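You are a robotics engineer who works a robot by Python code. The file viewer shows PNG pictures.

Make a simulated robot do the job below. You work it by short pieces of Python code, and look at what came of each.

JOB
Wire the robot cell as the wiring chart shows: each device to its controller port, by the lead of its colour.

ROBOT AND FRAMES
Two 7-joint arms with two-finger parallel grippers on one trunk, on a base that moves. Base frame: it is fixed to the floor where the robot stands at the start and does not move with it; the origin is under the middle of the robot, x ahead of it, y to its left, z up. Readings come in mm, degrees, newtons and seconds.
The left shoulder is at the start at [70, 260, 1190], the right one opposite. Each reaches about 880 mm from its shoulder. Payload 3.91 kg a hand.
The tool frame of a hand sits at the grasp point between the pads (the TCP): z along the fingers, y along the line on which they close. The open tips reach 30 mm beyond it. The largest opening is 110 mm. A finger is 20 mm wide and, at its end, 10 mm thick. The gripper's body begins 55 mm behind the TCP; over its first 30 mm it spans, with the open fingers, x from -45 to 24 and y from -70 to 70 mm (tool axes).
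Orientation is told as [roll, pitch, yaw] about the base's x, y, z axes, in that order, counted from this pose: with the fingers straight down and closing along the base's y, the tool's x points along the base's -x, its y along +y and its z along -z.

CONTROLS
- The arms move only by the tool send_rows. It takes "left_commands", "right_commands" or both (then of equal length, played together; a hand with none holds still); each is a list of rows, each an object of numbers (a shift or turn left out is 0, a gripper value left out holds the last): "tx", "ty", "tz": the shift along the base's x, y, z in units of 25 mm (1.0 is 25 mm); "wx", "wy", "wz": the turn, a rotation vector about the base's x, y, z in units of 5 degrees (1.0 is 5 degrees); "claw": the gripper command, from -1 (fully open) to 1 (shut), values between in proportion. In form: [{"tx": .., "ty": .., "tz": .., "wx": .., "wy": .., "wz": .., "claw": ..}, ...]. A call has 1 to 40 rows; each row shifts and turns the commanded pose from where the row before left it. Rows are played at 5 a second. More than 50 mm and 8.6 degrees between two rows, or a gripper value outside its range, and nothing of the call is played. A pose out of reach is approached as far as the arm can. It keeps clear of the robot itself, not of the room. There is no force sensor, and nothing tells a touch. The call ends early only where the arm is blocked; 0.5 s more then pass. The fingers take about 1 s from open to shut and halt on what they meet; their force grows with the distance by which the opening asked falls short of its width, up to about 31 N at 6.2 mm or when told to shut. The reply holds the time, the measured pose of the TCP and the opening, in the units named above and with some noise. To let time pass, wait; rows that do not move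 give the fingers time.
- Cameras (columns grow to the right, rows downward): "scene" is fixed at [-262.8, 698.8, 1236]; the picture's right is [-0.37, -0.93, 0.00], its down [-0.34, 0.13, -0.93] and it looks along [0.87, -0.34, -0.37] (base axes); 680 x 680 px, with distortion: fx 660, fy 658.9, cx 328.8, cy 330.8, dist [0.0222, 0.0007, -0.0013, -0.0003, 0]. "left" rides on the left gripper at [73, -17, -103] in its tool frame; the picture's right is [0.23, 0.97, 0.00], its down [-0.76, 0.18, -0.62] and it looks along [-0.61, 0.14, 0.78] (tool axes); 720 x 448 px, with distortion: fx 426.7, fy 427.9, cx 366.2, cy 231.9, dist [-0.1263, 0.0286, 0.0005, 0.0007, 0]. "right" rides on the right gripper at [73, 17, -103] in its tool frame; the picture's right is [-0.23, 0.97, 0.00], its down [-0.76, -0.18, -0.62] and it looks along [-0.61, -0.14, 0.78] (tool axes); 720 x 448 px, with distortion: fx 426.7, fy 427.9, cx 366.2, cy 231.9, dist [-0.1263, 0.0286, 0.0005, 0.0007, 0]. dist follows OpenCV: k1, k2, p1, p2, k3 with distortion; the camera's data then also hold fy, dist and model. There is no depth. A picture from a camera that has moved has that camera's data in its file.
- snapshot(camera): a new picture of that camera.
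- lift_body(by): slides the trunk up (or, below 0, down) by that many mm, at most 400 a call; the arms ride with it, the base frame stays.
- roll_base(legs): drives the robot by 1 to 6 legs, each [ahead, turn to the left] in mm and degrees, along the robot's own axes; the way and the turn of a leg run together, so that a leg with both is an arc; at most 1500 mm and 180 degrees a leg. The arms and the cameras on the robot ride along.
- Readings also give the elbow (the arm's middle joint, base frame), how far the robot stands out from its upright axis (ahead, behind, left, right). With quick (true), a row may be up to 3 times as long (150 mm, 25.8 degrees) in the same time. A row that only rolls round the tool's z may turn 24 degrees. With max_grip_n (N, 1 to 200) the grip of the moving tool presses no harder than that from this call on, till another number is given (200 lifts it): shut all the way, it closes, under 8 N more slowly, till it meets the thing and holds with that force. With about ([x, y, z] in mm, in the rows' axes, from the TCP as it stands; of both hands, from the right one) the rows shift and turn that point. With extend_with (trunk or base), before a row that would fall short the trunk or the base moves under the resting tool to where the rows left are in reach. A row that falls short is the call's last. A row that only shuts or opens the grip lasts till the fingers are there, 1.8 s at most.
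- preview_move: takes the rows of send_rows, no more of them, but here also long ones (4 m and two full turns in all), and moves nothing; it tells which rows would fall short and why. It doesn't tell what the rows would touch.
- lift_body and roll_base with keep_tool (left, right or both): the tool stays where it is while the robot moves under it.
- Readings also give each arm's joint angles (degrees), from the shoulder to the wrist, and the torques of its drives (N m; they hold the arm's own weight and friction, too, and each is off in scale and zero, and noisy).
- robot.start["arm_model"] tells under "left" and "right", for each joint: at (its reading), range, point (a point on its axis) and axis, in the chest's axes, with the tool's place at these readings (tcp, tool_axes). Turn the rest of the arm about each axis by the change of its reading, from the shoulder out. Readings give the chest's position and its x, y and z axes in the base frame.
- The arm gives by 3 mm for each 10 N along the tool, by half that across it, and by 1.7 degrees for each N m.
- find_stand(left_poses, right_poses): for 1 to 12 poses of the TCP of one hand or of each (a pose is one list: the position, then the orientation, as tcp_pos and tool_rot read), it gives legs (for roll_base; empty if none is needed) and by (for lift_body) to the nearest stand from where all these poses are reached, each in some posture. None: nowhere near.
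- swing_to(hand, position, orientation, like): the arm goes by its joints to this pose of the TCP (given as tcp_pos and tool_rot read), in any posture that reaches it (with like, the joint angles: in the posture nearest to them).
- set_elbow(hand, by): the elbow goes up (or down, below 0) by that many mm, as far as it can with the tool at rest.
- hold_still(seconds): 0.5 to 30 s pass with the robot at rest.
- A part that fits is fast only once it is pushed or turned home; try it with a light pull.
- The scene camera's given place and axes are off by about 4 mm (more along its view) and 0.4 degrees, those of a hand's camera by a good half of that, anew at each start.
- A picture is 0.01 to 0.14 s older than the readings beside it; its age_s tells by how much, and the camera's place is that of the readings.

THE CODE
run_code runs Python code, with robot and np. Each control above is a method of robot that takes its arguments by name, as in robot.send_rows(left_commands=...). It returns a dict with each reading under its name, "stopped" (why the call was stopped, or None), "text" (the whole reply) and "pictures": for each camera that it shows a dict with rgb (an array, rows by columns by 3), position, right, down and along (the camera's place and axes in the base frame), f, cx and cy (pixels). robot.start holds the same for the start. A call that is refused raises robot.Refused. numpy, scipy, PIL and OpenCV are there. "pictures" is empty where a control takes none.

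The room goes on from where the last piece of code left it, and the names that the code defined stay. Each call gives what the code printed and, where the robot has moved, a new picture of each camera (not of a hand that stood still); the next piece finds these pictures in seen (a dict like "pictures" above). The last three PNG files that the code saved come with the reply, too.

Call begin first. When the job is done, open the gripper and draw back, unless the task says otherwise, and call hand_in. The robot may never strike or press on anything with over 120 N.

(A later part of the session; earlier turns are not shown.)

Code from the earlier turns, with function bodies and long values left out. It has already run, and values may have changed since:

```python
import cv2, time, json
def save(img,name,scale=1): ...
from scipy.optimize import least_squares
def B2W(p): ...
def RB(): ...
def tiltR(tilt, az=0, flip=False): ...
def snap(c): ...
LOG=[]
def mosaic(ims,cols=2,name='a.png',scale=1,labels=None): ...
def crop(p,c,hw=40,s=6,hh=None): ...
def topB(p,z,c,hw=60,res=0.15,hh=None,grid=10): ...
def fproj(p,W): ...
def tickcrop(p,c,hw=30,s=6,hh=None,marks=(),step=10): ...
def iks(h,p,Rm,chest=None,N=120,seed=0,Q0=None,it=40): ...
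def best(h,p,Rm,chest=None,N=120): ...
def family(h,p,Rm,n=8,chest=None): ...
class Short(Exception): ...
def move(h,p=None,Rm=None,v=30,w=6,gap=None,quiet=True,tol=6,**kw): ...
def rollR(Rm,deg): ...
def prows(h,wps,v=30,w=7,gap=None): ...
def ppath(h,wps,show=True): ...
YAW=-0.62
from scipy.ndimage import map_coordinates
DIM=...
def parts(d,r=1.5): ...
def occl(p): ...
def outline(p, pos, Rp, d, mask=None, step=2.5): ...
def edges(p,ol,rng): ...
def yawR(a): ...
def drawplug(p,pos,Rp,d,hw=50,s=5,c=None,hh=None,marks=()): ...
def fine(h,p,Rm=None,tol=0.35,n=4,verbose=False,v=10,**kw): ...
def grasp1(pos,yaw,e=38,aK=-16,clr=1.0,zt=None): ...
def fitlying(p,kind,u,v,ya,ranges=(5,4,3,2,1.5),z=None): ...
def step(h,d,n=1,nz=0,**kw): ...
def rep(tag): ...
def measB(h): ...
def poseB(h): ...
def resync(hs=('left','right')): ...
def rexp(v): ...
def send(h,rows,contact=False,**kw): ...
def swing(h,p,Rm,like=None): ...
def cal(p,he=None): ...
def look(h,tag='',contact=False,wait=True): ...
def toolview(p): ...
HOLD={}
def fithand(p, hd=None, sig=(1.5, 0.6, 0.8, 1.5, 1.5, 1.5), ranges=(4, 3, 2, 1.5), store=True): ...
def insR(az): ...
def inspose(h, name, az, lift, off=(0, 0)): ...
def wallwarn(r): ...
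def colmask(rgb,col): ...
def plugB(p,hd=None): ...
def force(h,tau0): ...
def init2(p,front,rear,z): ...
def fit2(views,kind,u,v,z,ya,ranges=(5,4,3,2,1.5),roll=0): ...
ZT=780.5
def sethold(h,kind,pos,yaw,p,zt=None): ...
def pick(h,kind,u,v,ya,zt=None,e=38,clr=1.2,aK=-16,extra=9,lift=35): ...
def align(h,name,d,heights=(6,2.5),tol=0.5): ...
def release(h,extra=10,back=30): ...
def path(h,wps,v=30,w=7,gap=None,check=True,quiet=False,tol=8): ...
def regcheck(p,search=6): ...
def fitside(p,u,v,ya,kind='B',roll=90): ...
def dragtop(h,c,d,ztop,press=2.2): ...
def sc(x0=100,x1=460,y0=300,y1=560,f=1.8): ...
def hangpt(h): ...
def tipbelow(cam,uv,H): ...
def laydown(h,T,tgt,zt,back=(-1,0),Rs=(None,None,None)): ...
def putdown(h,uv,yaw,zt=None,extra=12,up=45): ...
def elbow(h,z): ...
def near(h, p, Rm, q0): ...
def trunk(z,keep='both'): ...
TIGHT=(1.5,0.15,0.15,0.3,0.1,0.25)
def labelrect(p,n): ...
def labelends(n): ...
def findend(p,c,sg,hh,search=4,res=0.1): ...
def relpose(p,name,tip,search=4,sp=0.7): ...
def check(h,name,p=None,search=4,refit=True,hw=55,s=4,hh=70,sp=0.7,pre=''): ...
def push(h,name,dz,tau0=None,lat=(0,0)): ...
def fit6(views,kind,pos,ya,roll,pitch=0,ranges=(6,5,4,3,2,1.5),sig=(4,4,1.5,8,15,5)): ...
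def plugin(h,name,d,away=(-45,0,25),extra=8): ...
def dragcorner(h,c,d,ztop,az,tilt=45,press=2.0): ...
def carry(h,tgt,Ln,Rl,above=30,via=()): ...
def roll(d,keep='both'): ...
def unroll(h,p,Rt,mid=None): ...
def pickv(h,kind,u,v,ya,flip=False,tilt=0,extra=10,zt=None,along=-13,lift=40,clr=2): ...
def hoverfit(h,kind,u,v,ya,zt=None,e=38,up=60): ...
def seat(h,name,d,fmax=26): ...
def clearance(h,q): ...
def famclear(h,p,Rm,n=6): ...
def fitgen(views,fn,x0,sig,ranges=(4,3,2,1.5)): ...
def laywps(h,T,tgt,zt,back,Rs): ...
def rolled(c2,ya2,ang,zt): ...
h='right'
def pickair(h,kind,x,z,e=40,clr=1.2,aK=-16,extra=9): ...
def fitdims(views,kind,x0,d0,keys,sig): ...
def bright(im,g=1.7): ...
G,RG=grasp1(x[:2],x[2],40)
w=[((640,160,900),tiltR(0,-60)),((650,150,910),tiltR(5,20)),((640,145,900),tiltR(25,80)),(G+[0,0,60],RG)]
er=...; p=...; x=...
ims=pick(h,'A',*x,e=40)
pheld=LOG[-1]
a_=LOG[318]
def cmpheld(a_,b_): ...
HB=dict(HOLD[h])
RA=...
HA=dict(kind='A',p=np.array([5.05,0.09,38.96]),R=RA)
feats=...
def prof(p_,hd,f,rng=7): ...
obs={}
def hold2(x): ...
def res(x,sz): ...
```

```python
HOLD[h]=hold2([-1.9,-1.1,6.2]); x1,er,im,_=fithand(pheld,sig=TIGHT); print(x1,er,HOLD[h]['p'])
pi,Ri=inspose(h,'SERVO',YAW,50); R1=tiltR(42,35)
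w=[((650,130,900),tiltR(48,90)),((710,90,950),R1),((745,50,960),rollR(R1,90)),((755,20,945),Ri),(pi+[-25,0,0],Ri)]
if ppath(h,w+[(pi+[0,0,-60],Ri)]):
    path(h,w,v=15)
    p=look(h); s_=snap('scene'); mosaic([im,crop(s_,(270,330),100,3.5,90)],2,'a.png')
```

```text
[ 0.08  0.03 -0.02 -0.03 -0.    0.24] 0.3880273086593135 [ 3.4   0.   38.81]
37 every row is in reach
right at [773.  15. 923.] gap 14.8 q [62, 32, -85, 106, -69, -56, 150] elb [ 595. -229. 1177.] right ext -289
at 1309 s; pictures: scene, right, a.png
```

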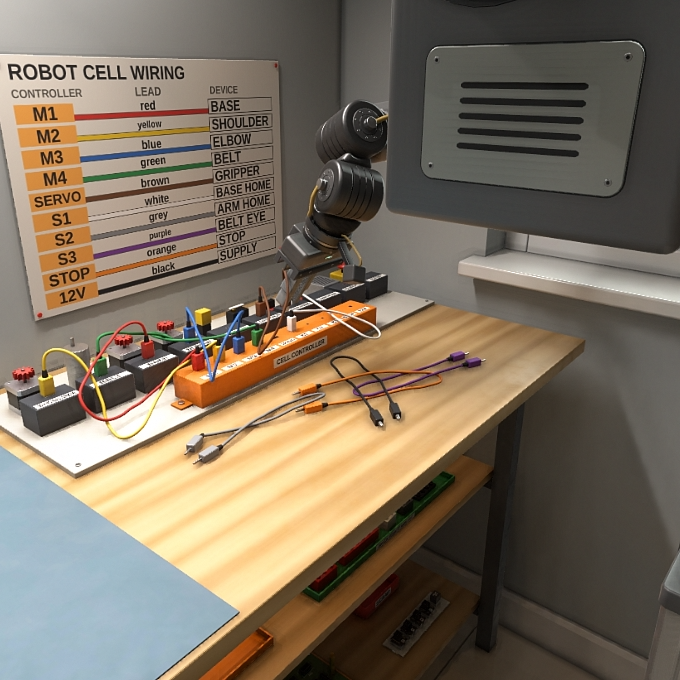

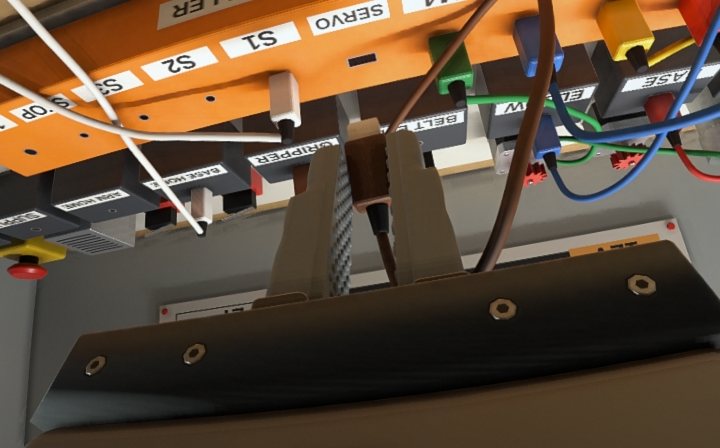

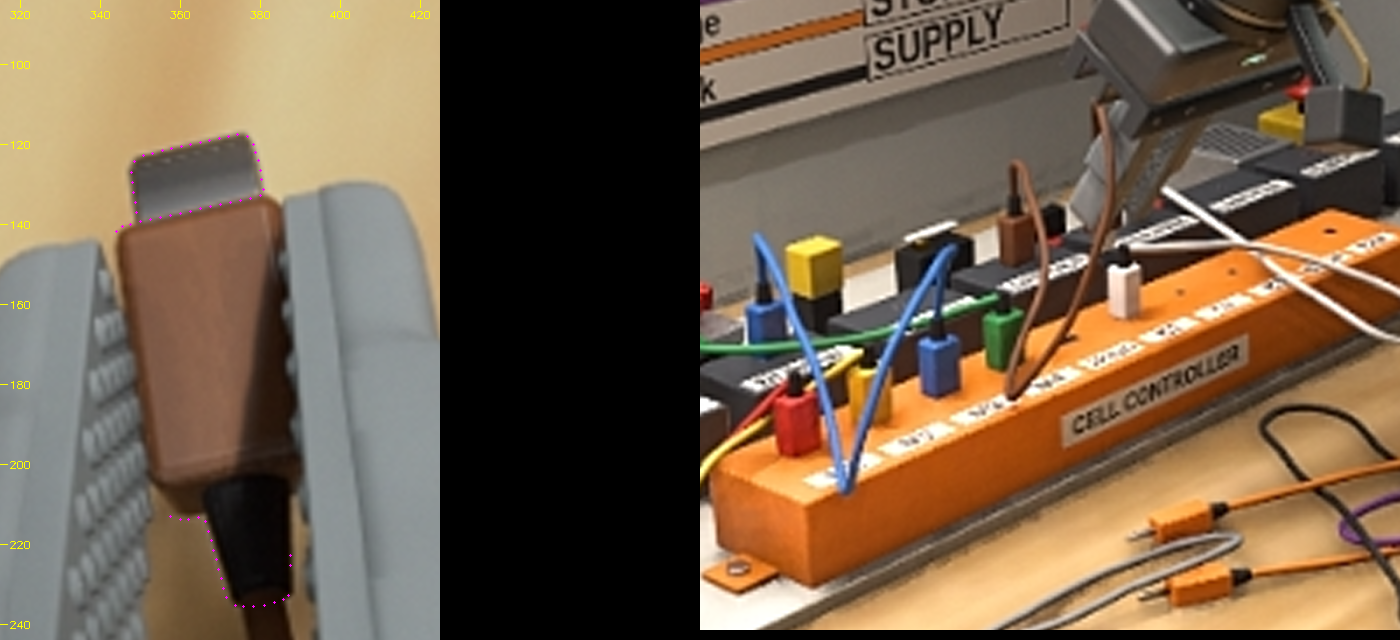

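```python
p13=inspose(h,'SERVO',YAW,13)[0]
path(h,[(p13+[-20,-3,0],Ri,10),(p13,Ri,6)])
d,ok,im,p=check(h,'SERVO'); save(p['rgb'],'b.png')
if ok and np.hypot(d[0],d[1])<3:
    d,im=align(h,'SERVO',d); ims=[im]+seat(h,'SERVO',d); a=release(h,6,back=45)
    p0,Rn=poseB(h); move(h,p0-Rn[:,2]*50,v=10)
    mosaic([bright(i,1.3) for i in ims[:2]+[ims[-1]]],3,'a.png')
```

```text
right at [798.  15. 885.] gap 14.7 q [60, 31, -88, 97, -52, -54, 135] elb [ 588. -228. 1162.] right ext -288 
SERVO id347 TIP [ 0.02  0.54 13.18] corr [-0.4  0.1 -0.2] socks 3* labs 8 rms 0.4 slip [-0.1 -0.1]
SERVO id348 TIP [0.83 0.13 6.54] corr [ 0.2 -0.1 -0. ] socks 3* labs 8 rms 0.5 slip [ 0. -0.]
SERVO id349 TIP [-0.41  0.33  2.34] corr [ 0.   0.3 -0.1] socks 2 labs 8 rms 0.5 slip [0.1 0. ]
SERVO id350 TIP [-0.32  0.21  2.35] corr [-0.1  0.3 -0.1] socks 2 labs 8 rms 0.5 slip [0.1 0. ]
  lag [0.1 1.7 2.8] F [-1. -1.  4.] SERVO id351 TIP [-0.53  0.04 -1.29] corr [-0.6 -0.4 -0.9] socks 2 labs 8 rms 0.5 slip [-0.1 -0.1]
  lag [0.1 1.7 3.7] F [-2. -1.  9.] SERVO id352 TIP [-0.56  0.2  -3.36] corr [-0.7 -0.3  0.5] socks 2 labs 10 rms 0.5 slip [ 0.2 -0.1]
  lag [-0.7  1.4  6.2] F [-2. -1. 12.] SERVO id353 TIP [-0.65  0.24 -4.35] corr [-0.2  0.1 -0. ] socks 2 labs 10 rms 0.5 slip [ 0.2 -0.1]
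  lag [-1.5  1.8  4.7] F [-2. -1. 12.] SERVO id354 TIP [-0.72  0.32 -8.29] corr [ 0.6 -0.2  0.5] socks 2 labs 10 rms 0.5 slip [-0.  -0.1]
  lag [-1.9  2.3  7.6] F [-5. -2. 19.] SERVO id355 TIP [-0.71  0.33 -8.43] corr [ 0.7 -0.7  0.4] socks 2 labs 10 rms 0.5 slip [-0.  -0.1]
  lag [-1.9  2.3  8.6] F [-4. -2. 18.] SERVO id356 TIP [-0.69  0.33 -8.44] corr [ 0.8 -0.7  0.4] socks 2 labs 10 rms 0.5 slip [-0.  -0.1]
  lag [-0.3  1.4 -1.1] F [-1.  2. -5.] SERVO id357 TIP [-0.75  0.26 -8.27] corr [ 0.1 -0.1 -0.4] socks 2 labs 10 rms 0.5 slip [-0.  -0.1]
SEATED SERVO home -8.44 on pull -8.27
at 1330 s; pictures: scene, right, b.png, a.png
```

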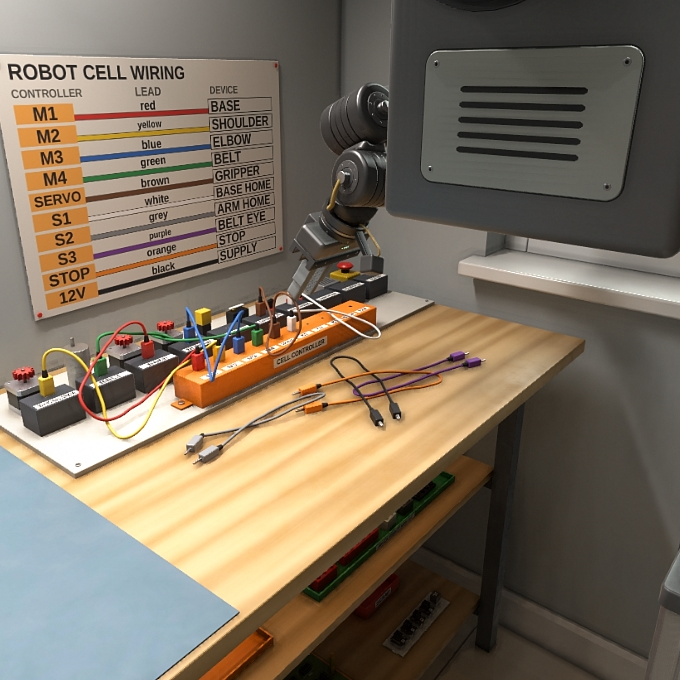

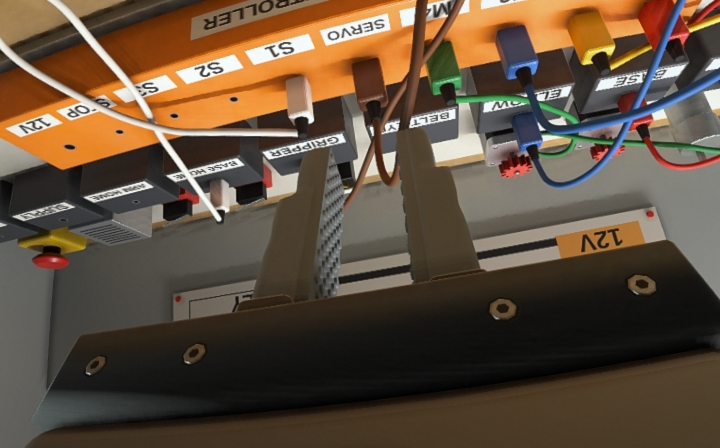

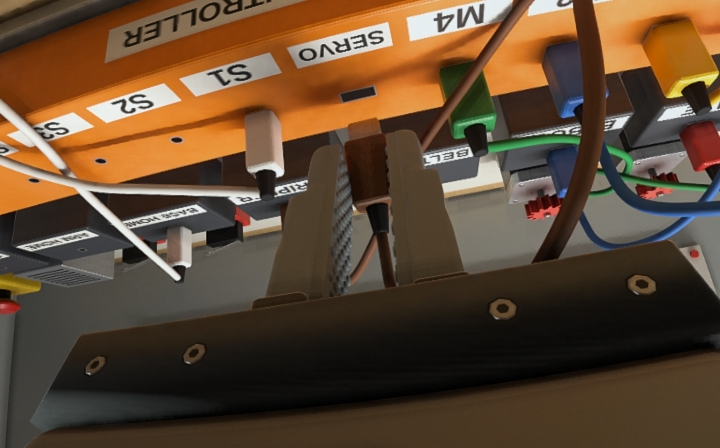

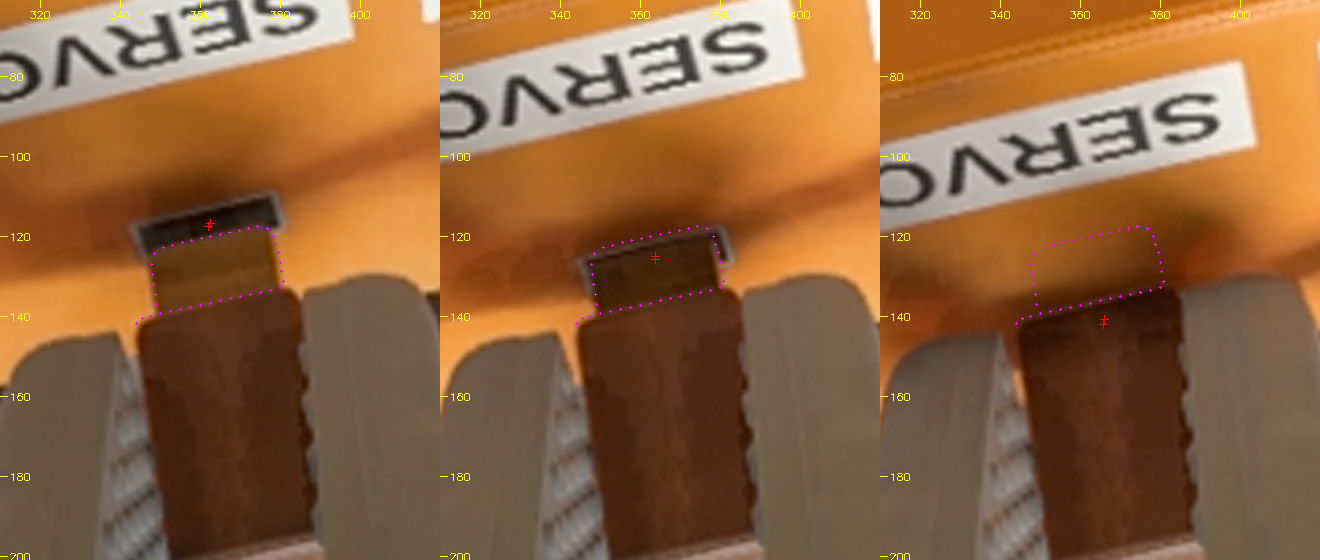

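```python
p0,Rn=poseB(h)
w=[(p0+[15,0,50],Rn),((790,30,1000),rollR(tiltR(45,20,True),-90)),((740,20,970),tiltR(35,45)),((690,0,930),tiltR(35,70))]
path(h,w,gap=100,v=25)
p=look(h); save(topB(p,ZT+6,(670,30),hw=130,res=0.3,hh=100,grid=20),'a.png')
```

```text
right at [690.   0. 930.] gap 100.2 q [83, 48, -123, 112, -21, -8, -110] elb [ 560. -319. 1280.] right ext -396
at 1339 s; pictures: scene, right, a.png
```

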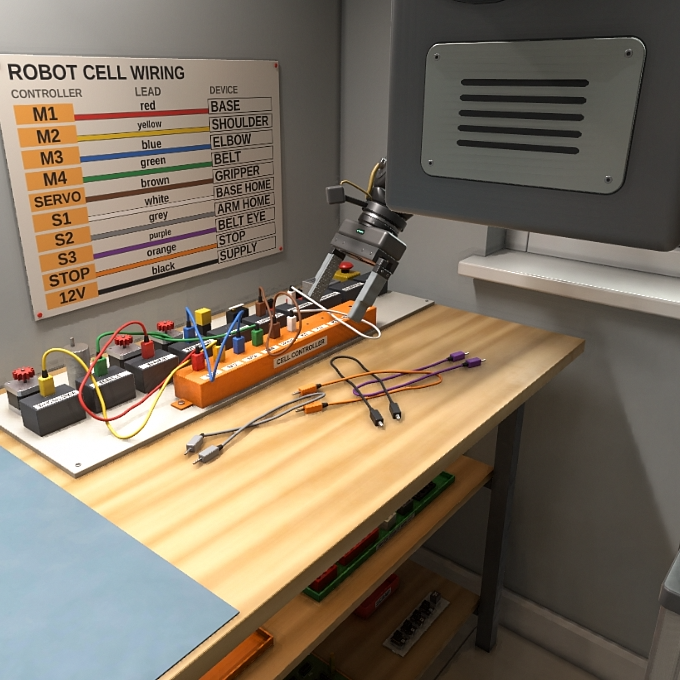

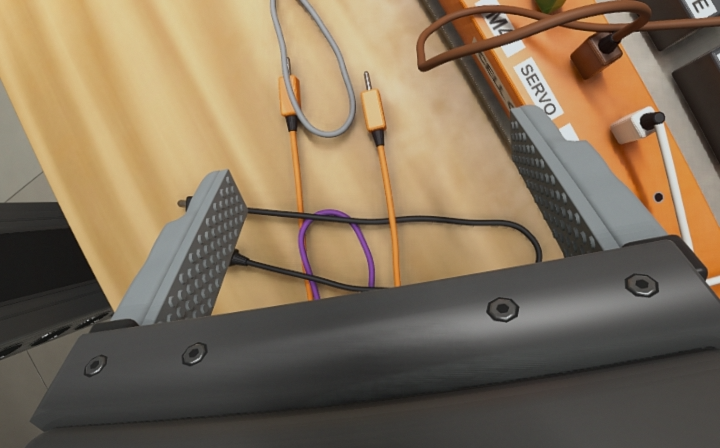

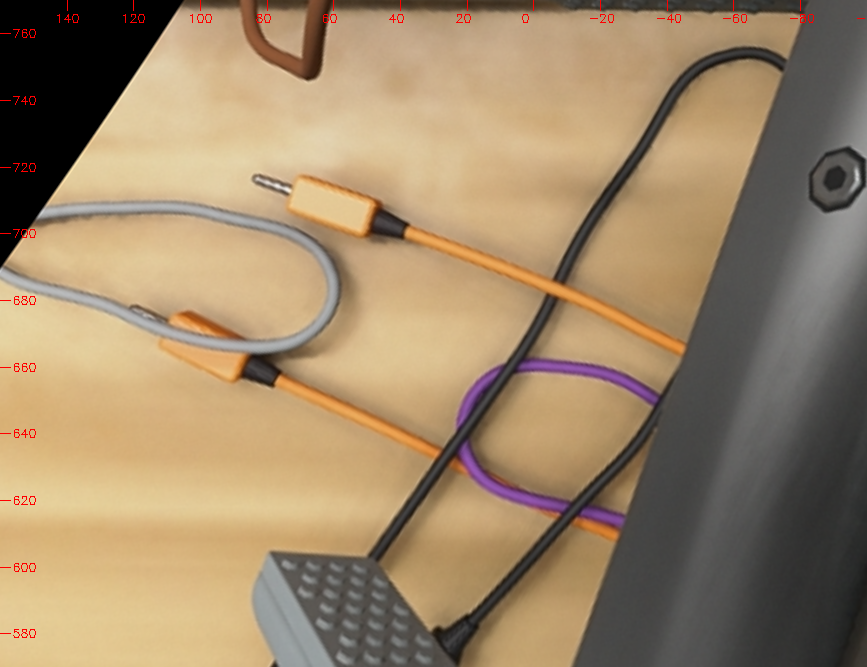

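```python
x,er,im=fitlying(p,'J',712,72,73); print(x,er)
G,RG=grasp1(x[:2],x[2],40,clr=2.0); d_=yawR(x[2])[:,0]
path(h,[(G-d_*24+[0,0,50],RG),(G-d_*24+[0,0,8],RG,10),(G-d_*24,RG,4)],gap=30,tol=3)
move(h,G+d_*30,v=6); move(h,G+d_*5+[0,0,40],v=10)
p=look(h); x,er,im=fitlying(p,'J',*x); print(x,er); mosaic([im,topB(p,ZT+6,(695,80),hw=60,res=0.2,hh=55)],2,'a.png')
```

```text
[712.58  71.31  70.86] 0.6014550615180975
right at [694.  18. 810.] gap 29.7 q [59, 43, -119, 89, 4, 7, -126] elb [ 536. -294. 1165.] right ext -371 
[712.57  72.37  70.52] 0.3563823281113951
at 1345 s; pictures: scene, right, a.png
```

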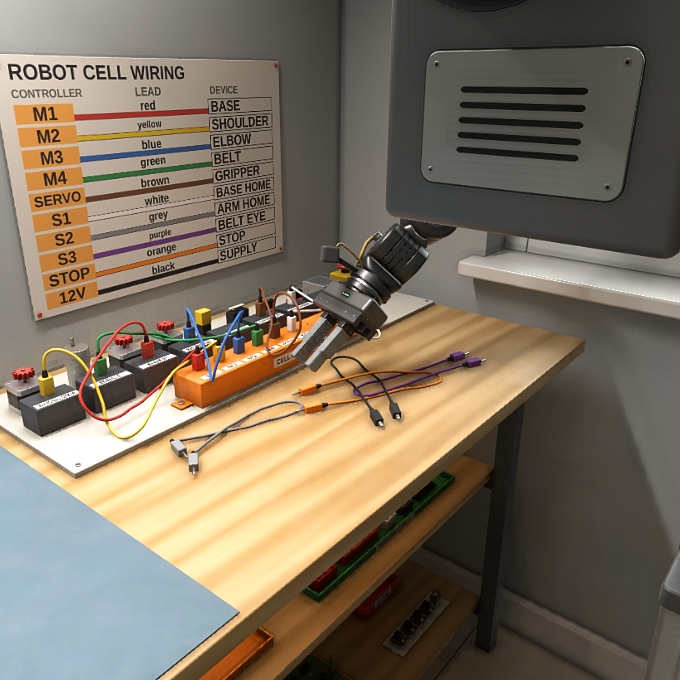

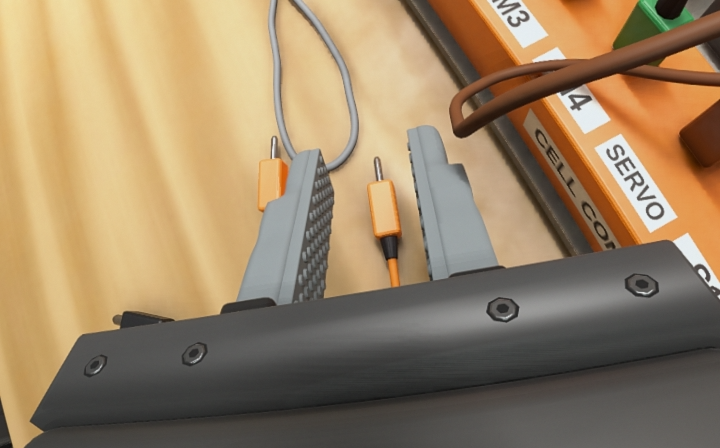

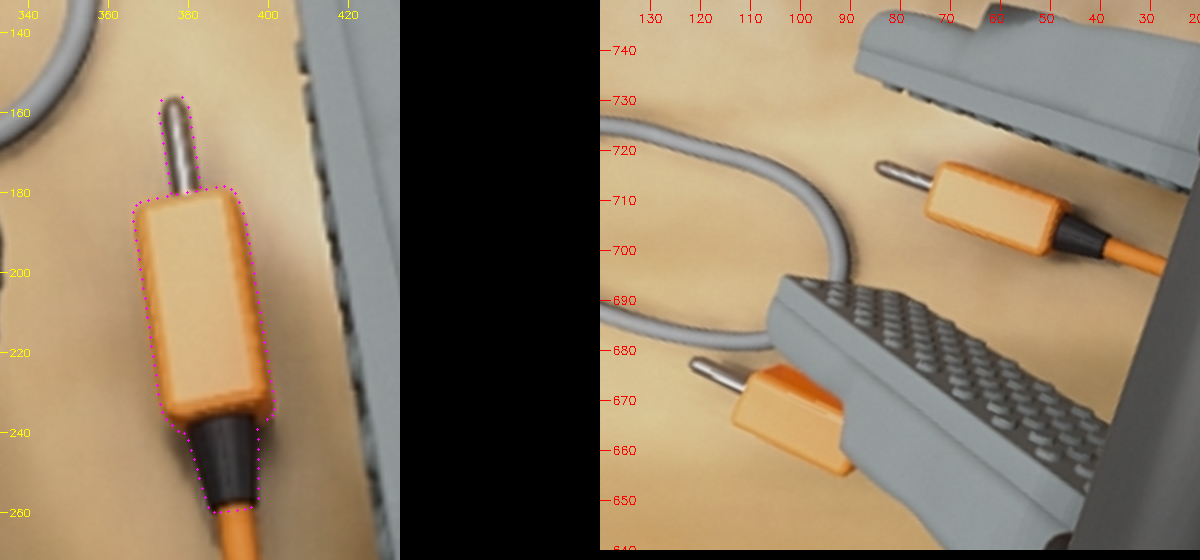

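```python
ims=pick(h,'J',*x,e=40); pheld=LOG[-1]
ids=[(q_['id'],q_['hand'],q_['gap']) for q_ in LOG if 10<q_['gap']<12 and q_['id']<215]; print(ids)
x1,er,im,_=fithand(pheld,sig=(1.5,0.15,0.3,0.3,6,0.25),store=False); print(x1,er)
mosaic(ims+[im],3,'a.png')
```

```text
lying [713.24  71.44  70.73] 0.38 tool-G [ 0.82 -1.17 22.16]
  lying [712.63  72.36  70.69] 0.36 tool-G [0.26 0.74 7.33]
  lying [713.02  72.    70.68] 0.31 tool-G [ 0.69  0.51 -0.04]
  held gap 11.1 shift [ 0.01 -0.01 -0.03 -0.    0.    0.11] 0.37 [ 3.35 -0.02 38.47]
[(170, 'right', 10.8), (171, 'right', 10.8), (172, 'right', 10.8), (173, 'right', 10.8), (174, 'right', 10.8), (175, 'right', 10.8), (176, 'right', 10.8), (177, 'right', 10.8), (178, 'right', 10.8), (179, 'right', 10.8), (180, 'right', 10.8), (181, 'right', 10.8), (182, 'right', 10.8), (183, 'right', 10.8), (184, 'right', 10.8), (185, 'right', 10.8), (194, 'right', 10.8), (195, 'right', 10.8), (196, 'right', 10.8), (197, 'right', 10.8), (198, 'right', 10.8), (199, 'right', 10.8), (200, 'right', 10.8), (201, 'right', 10.8), (202, 'right', 10.8), (203, 'right', 10.8), (204, 'right', 10.8), (205, 'right', 10.8)]
[ 0.16  0.01 -0.08  0.    1.75  0.13] 0.32421695115155097
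at 1352 s; pictures: scene, right, a.png
```

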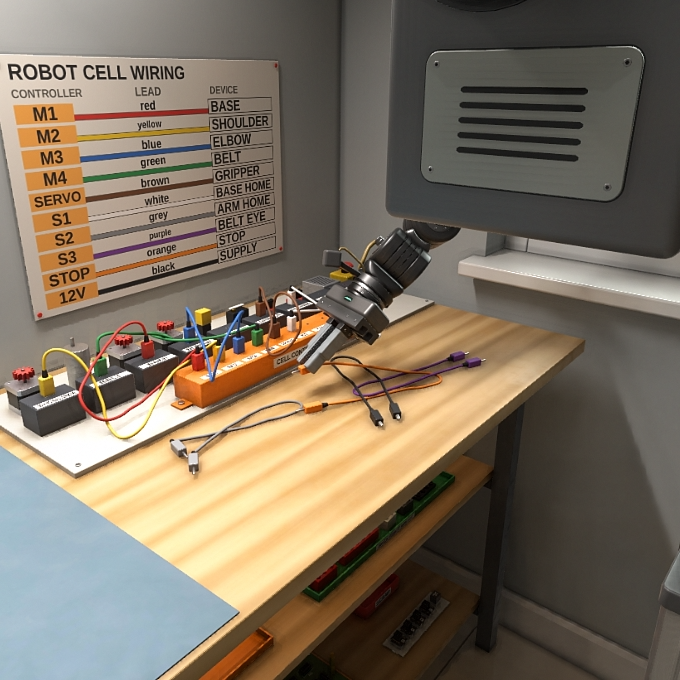

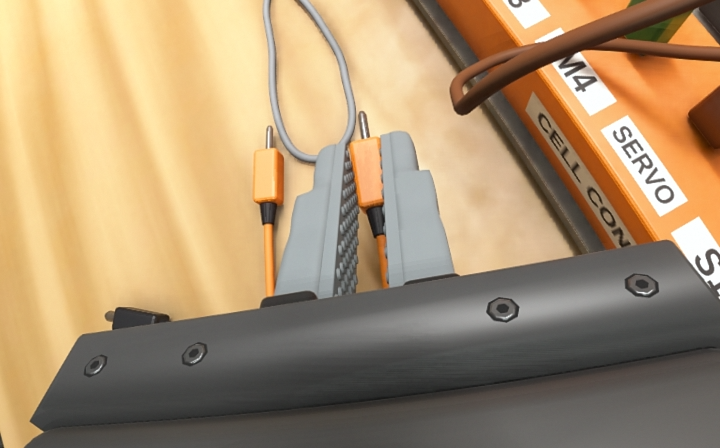

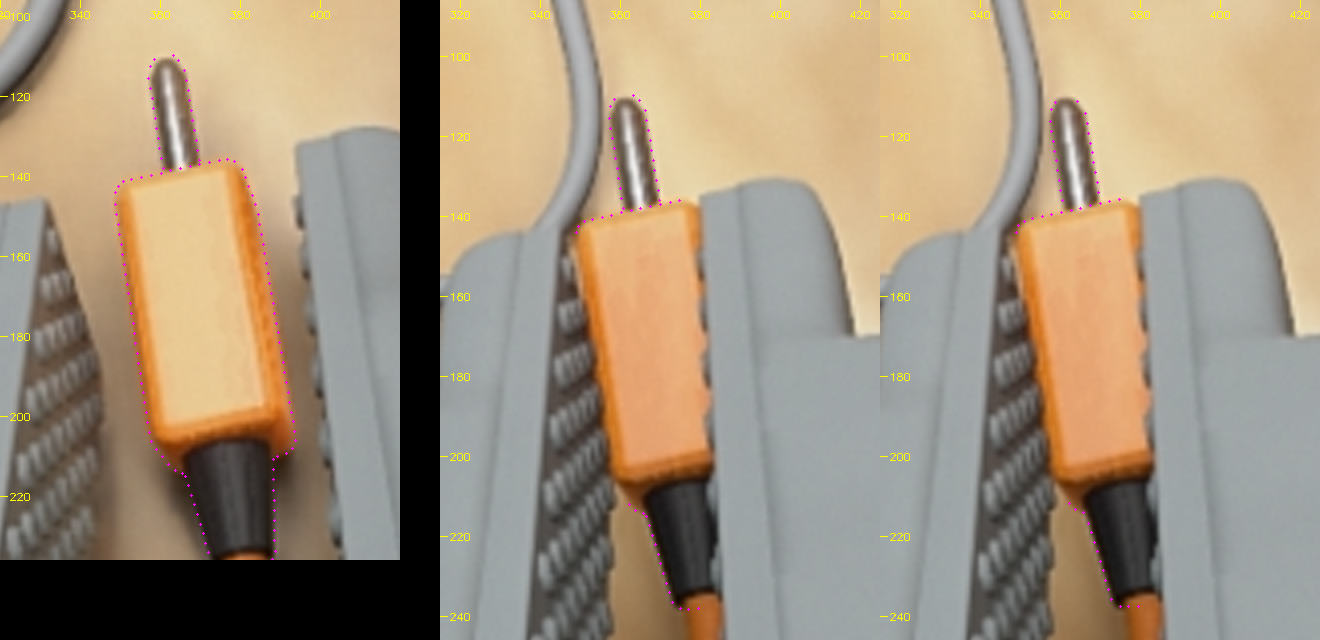

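```python
for i in (170,194,pheld['id']):
    x1,er,im,new=fithand(LOG[i],hd=HOLD[h],sig=(1.5,0.15,0.5,0.3,6,0.25),store=False,ranges=(5,4,3,2,1.5)); a=new['R'][:,0]; print(i,x1,round(er,2),new['p'],'e',np.degrees(np.arctan2(a[0],a[2])))
mosaic([tickcrop(LOG[i],(366,172),30,6,68) for i in (170,194,pheld['id'])],3,'a.png')
pi,Ri=inspose(h,'STOP',YAW,50); R1=tiltR(45,25)
w=[((700,0,930),tiltR(48,60)),((740,-70,970),R1),((770,-120,975),rollR(R1,90)),((785,-145,955),Ri),(pi,Ri)]
ppath(h,w+[(pi+[0,0,-62],Ri)])
```

```text
170 [ 0.45 -0.12 -0.2  -0.01 -2.95 -0.04] 0.45 [ 4.07  0.11 38.42] e 42.901863379076794
194 [ 1.64 -0.06 -0.15  0.    1.76  0.04] 0.28 [ 3.93  0.03 40.11] e 38.18830165530258
364 [ 0.18  0.02 -0.19  0.    1.77  0.13] 0.31 [ 2.97 -0.08 39.02] e 38.1770496479102
33 every row is in reach
at 1352 s; pictures: scene, a.png
```

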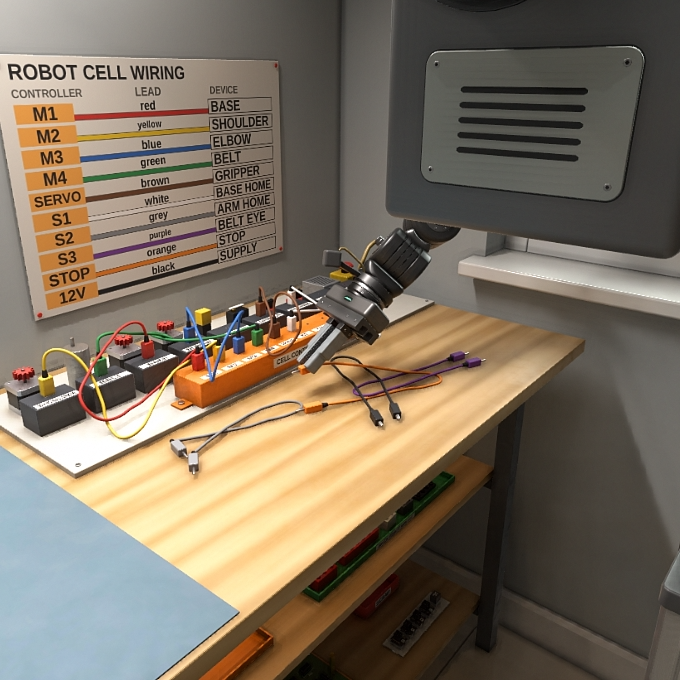

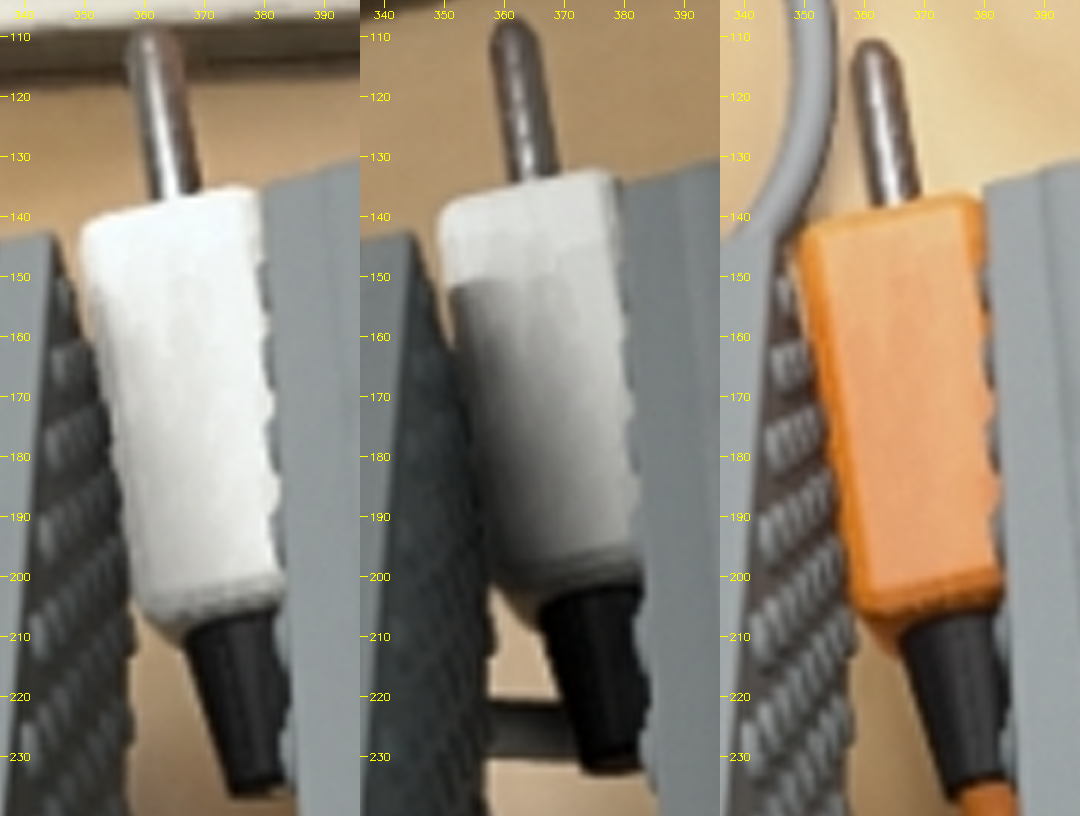

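```python
for i in (169,193,pheld['id']-1): print(i,90-np.degrees(np.arccos(-LOG[i]['RtB'][2,2])))
path(h,w,v=15); p=look(h); s_=snap('scene'); save(crop(s_,(360,340),110,4,85),'a.png')
```

```text
Traceback (most recent call last):
  File "code184", line 1, in <module>
    for i in (169,193,pheld['id']-1): print(i,90-np.degrees(np.arccos(-LOG[i]['RtB'][2,2])))
                                                                       ~~~~~~^^^^^^^
KeyError: 'RtB'
at 1352 s; pictures: none, as the robot has not moved
```

```python
for i in (169,193,pheld['id']-1): print(i,90-np.degrees(np.arccos(-np.array(LOG[i]['Rt'])[2,2])))
path(h,w,v=15); p=look(h); s_=snap('scene'); save(crop(s_,(360,340),110,4,85),'a.png')
```

```text
169 42.09968459590554
193 37.8997282604271
363 39.999707099899275
right at [ 792. -145.  925.] gap 11.1 q [62, 56, -93, 106, -29, -46, 114] elb [ 504. -350. 1216.] right ext -418
at 1363 s; pictures: scene, right, a.png
```

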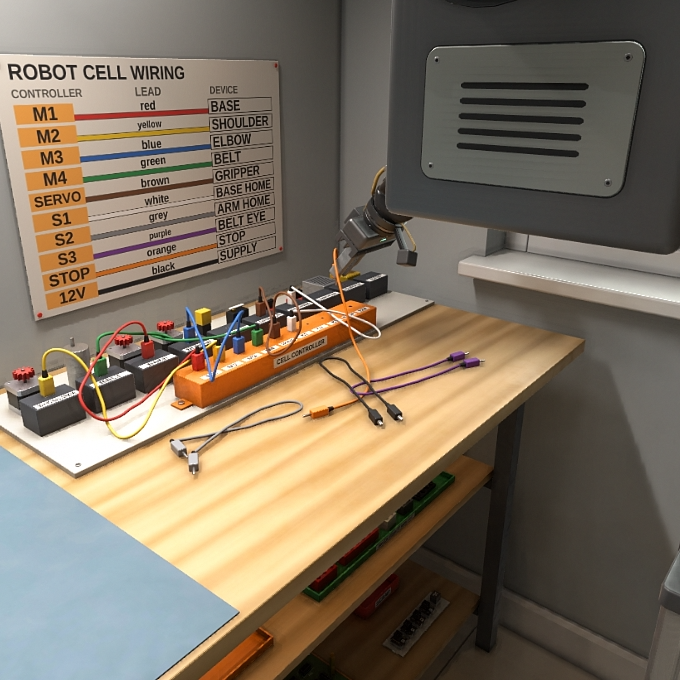

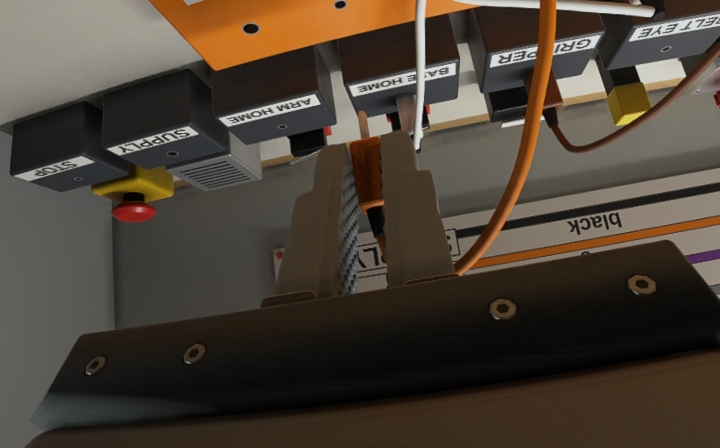

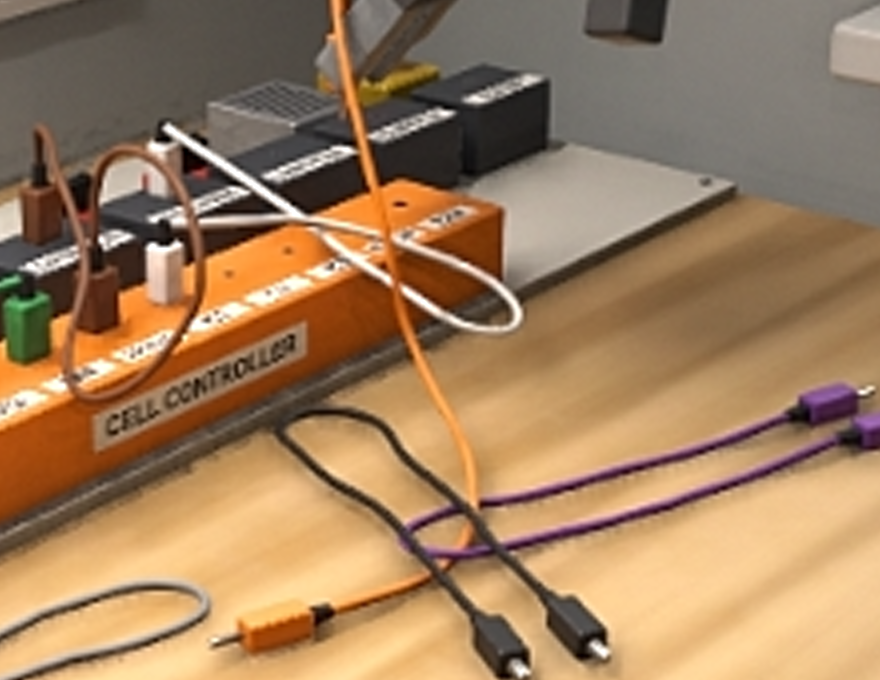

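```python
def repitch(h,pheld,ang):
    hd=HOLD[h]; k0=np.array([0,0,-DIM[hd['kind']]['H']/2]); R2=hd['R']@rexp([0,ang,0])
    HOLD[h]=dict(kind=hd['kind'],p=hd['p']+hd['R']@k0-R2@k0,R=R2); x1,er,im,_=fithand(pheld,sig=TIGHT); print('repitch',x1,round(er,2),HOLD[h]['p'])
repitch(h,pheld,2.0)
p13,Ri=inspose(h,'STOP',YAW,13)
path(h,[(p13+[4,-8,8],Ri,8),(p13,Ri,4)])
d,ok,im,p=check(h,'STOP'); s_=snap('scene'); mosaic([im,crop(s_,(350,305),70,4,70)],2,'a.png')
```

```text
repitch [-0.3  -0.03 -0.03 -0.    0.    0.11] 0.32 [ 3.28 -0.02 38.41]
right at [ 794. -145.  888.] gap 11.1 q [61, 53, -95, 101, -26, -43, 112] elb [ 509. -341. 1201.] right ext -409 
STOP id366 TIP [ 0.49  1.26 13.61] corr [0.4 0.3 0.5] socks 3* labs 4 rms 0.5 slip [-0.1 -0. ]
at 1365 s; pictures: scene, right, a.png
```

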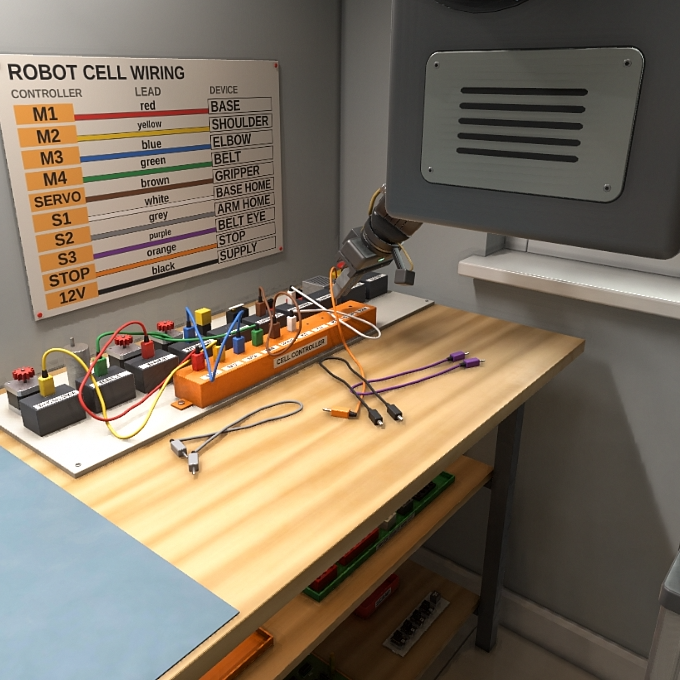

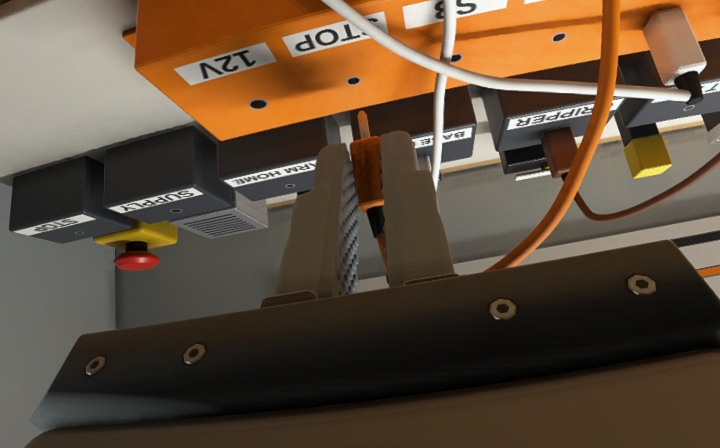

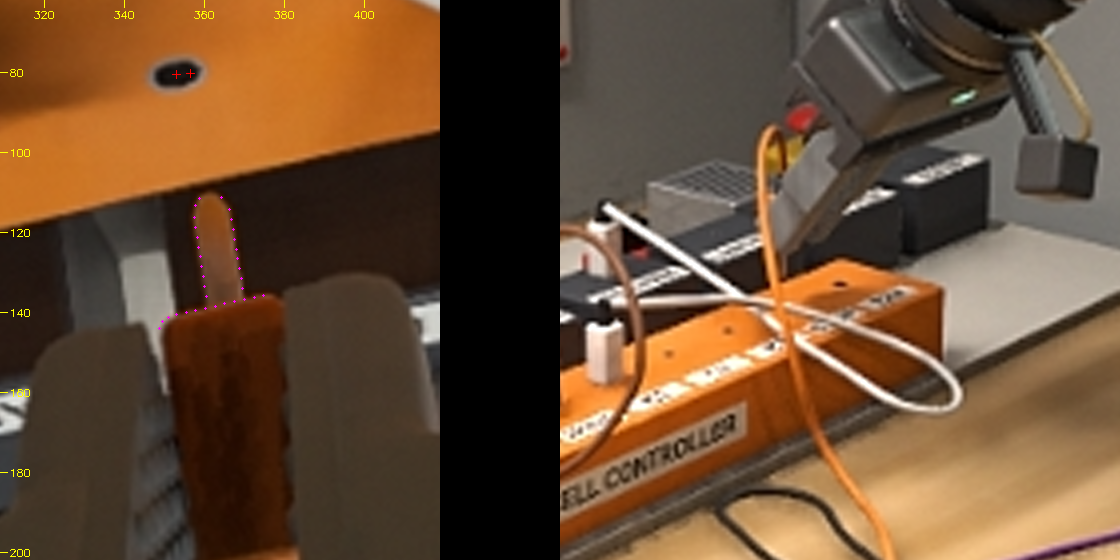

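```python
def plugin2(h,name,d,extra=7,back=95):
    d,im=align(h,name,d); ims=[im]+seat(h,name,d); a=release(h,extra,back=45)
    p0,Rn=poseB(h); move(h,p0-Rn[:,2]*(back-45),v=10)
    mosaic([bright(i,1.3) for i in ims[:2]+[ims[-1]]],3,'a.png'); return a
a=plugin2(h,'STOP',d)
```

```text
STOP id367 TIP [0.56 0.22 6.03] corr [ 0.3 -0.1  0.3] socks 3* labs 5 rms 0.5 slip [ 0.1 -0. ]
STOP id368 TIP [ 0.1  -0.48  2.58] corr [0.  0.7 0.4] socks 2 labs 6 rms 0.4 slip [ 0.  -0.1]
  lag [-0.2  1.9  0.8] F [-1.  2. -0.] STOP id369 TIP [-0.68  0.14 -2.95] corr [ 0.5 -0.2 -0.3] socks 2 labs 6 rms 0.5 slip [-0.  -0.1]
  lag [0.2 1.4 4. ] F [-2.  1.  4.] STOP id370 TIP [-0.55  0.09 -4.68] corr [-0.   0.3 -0.8] socks 2 labs 6 rms 0.5 slip [-0.  -0.1]
  lag [0.8 2.5 4.9] F [-3.  2.  6.] STOP id371 TIP [-0.52  0.09 -8.05] corr [-0.7 -0.9 -0.6] socks 2 labs 6 rms 0.4 slip [-0.  -0.1]
  lag [-0.2  2.   6.5] F [-5.  2. 10.] STOP id372 TIP [-0.57  0.05 -9.22] corr [ 0.2 -0.4 -0.4] socks 2 labs 7 rms 0.4 slip [ 0.  -0.1]
  lag [-0.1  2.1  4.9] F [-3.  1.  9.] STOP id373 TIP [ -0.38   0.04 -13.15] corr [ 0.2 -0.4  0.2] socks 2 labs 7 rms 0.5 slip [ 0.2 -0. ]
  lag [-1.   1.8  6.7] F [-4.  1. 14.] STOP id374 TIP [ -0.36   0.02 -13.91] corr [ 1.1 -0.2  0.7] socks 2 labs 7 rms 0.4 slip [ 0.2 -0. ]
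  lag [-0.4  1.6  8.7] F [-2. -1. 14.] STOP id375 TIP [ -0.36   0.   -13.86] corr [ 0.3  0.1 -0.4] socks 2 labs 7 rms 0.5 slip [ 0.2 -0. ]
  lag [-0.3  2.  -1.5] F [-2.  2. -2.] STOP id376 TIP [ -0.4    0.01 -13.9 ] corr [ 0.9 -0.5 -0. ] socks 2 labs 7 rms 0.5 slip [ 0.2 -0.1]
SEATED STOP home -13.86 on pull -13.9
at 1384 s; pictures: scene, right, a.png
```

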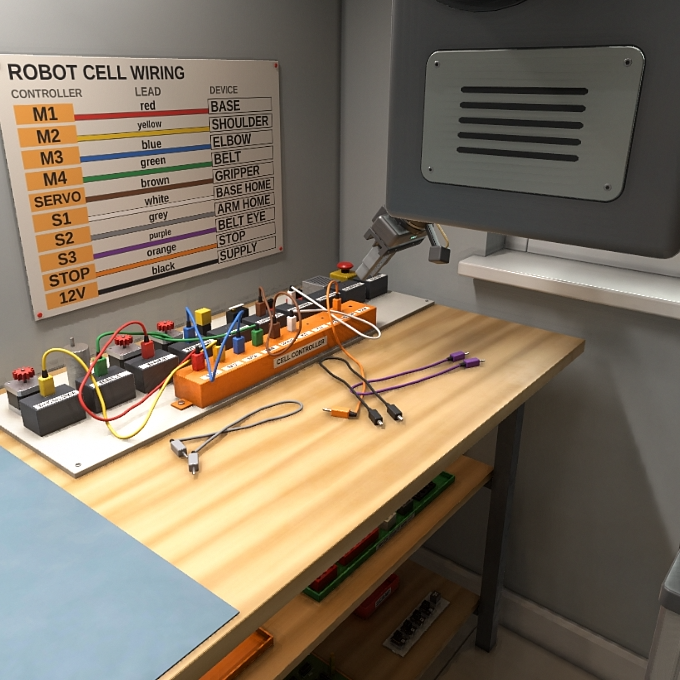

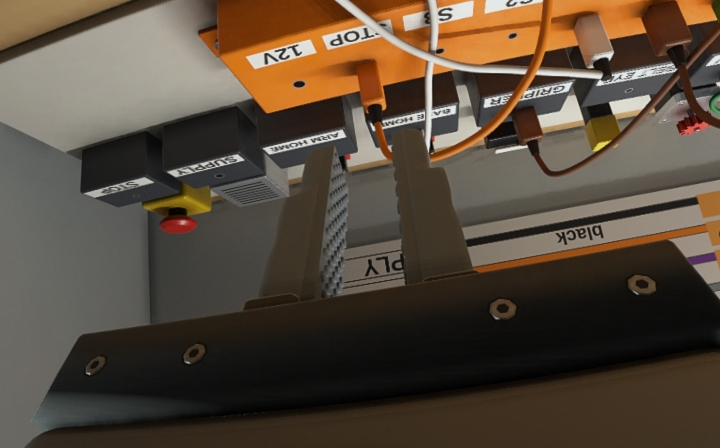

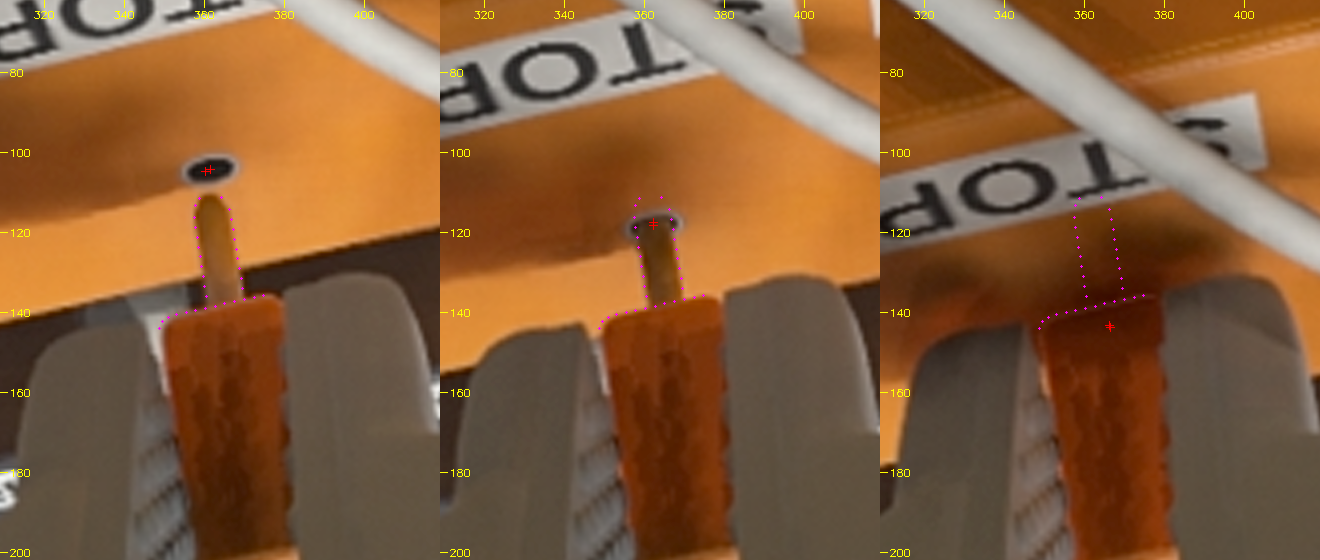

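```python
p0,Rn=poseB(h)
w=[((770,-130,1000),Rn),((790,-90,1010),rollR(tiltR(45,20,True),-90)),((740,-50,990),tiltR(35,50)),((640,-20,930),tiltR(30,100))]
path(h,w,gap=100,v=25)
p=look(h); pk1=p; save(topB(p,ZT+6,(620,10),hw=110,res=0.25,hh=90,grid=20),'a.png')
```

```text
right at [640. -20. 930.] gap 99.9 q [83, 49, -119, 112, -38, 4, -133] elb [ 556. -322. 1281.] right ext -397
at 1394 s; pictures: scene, right, a.png
```

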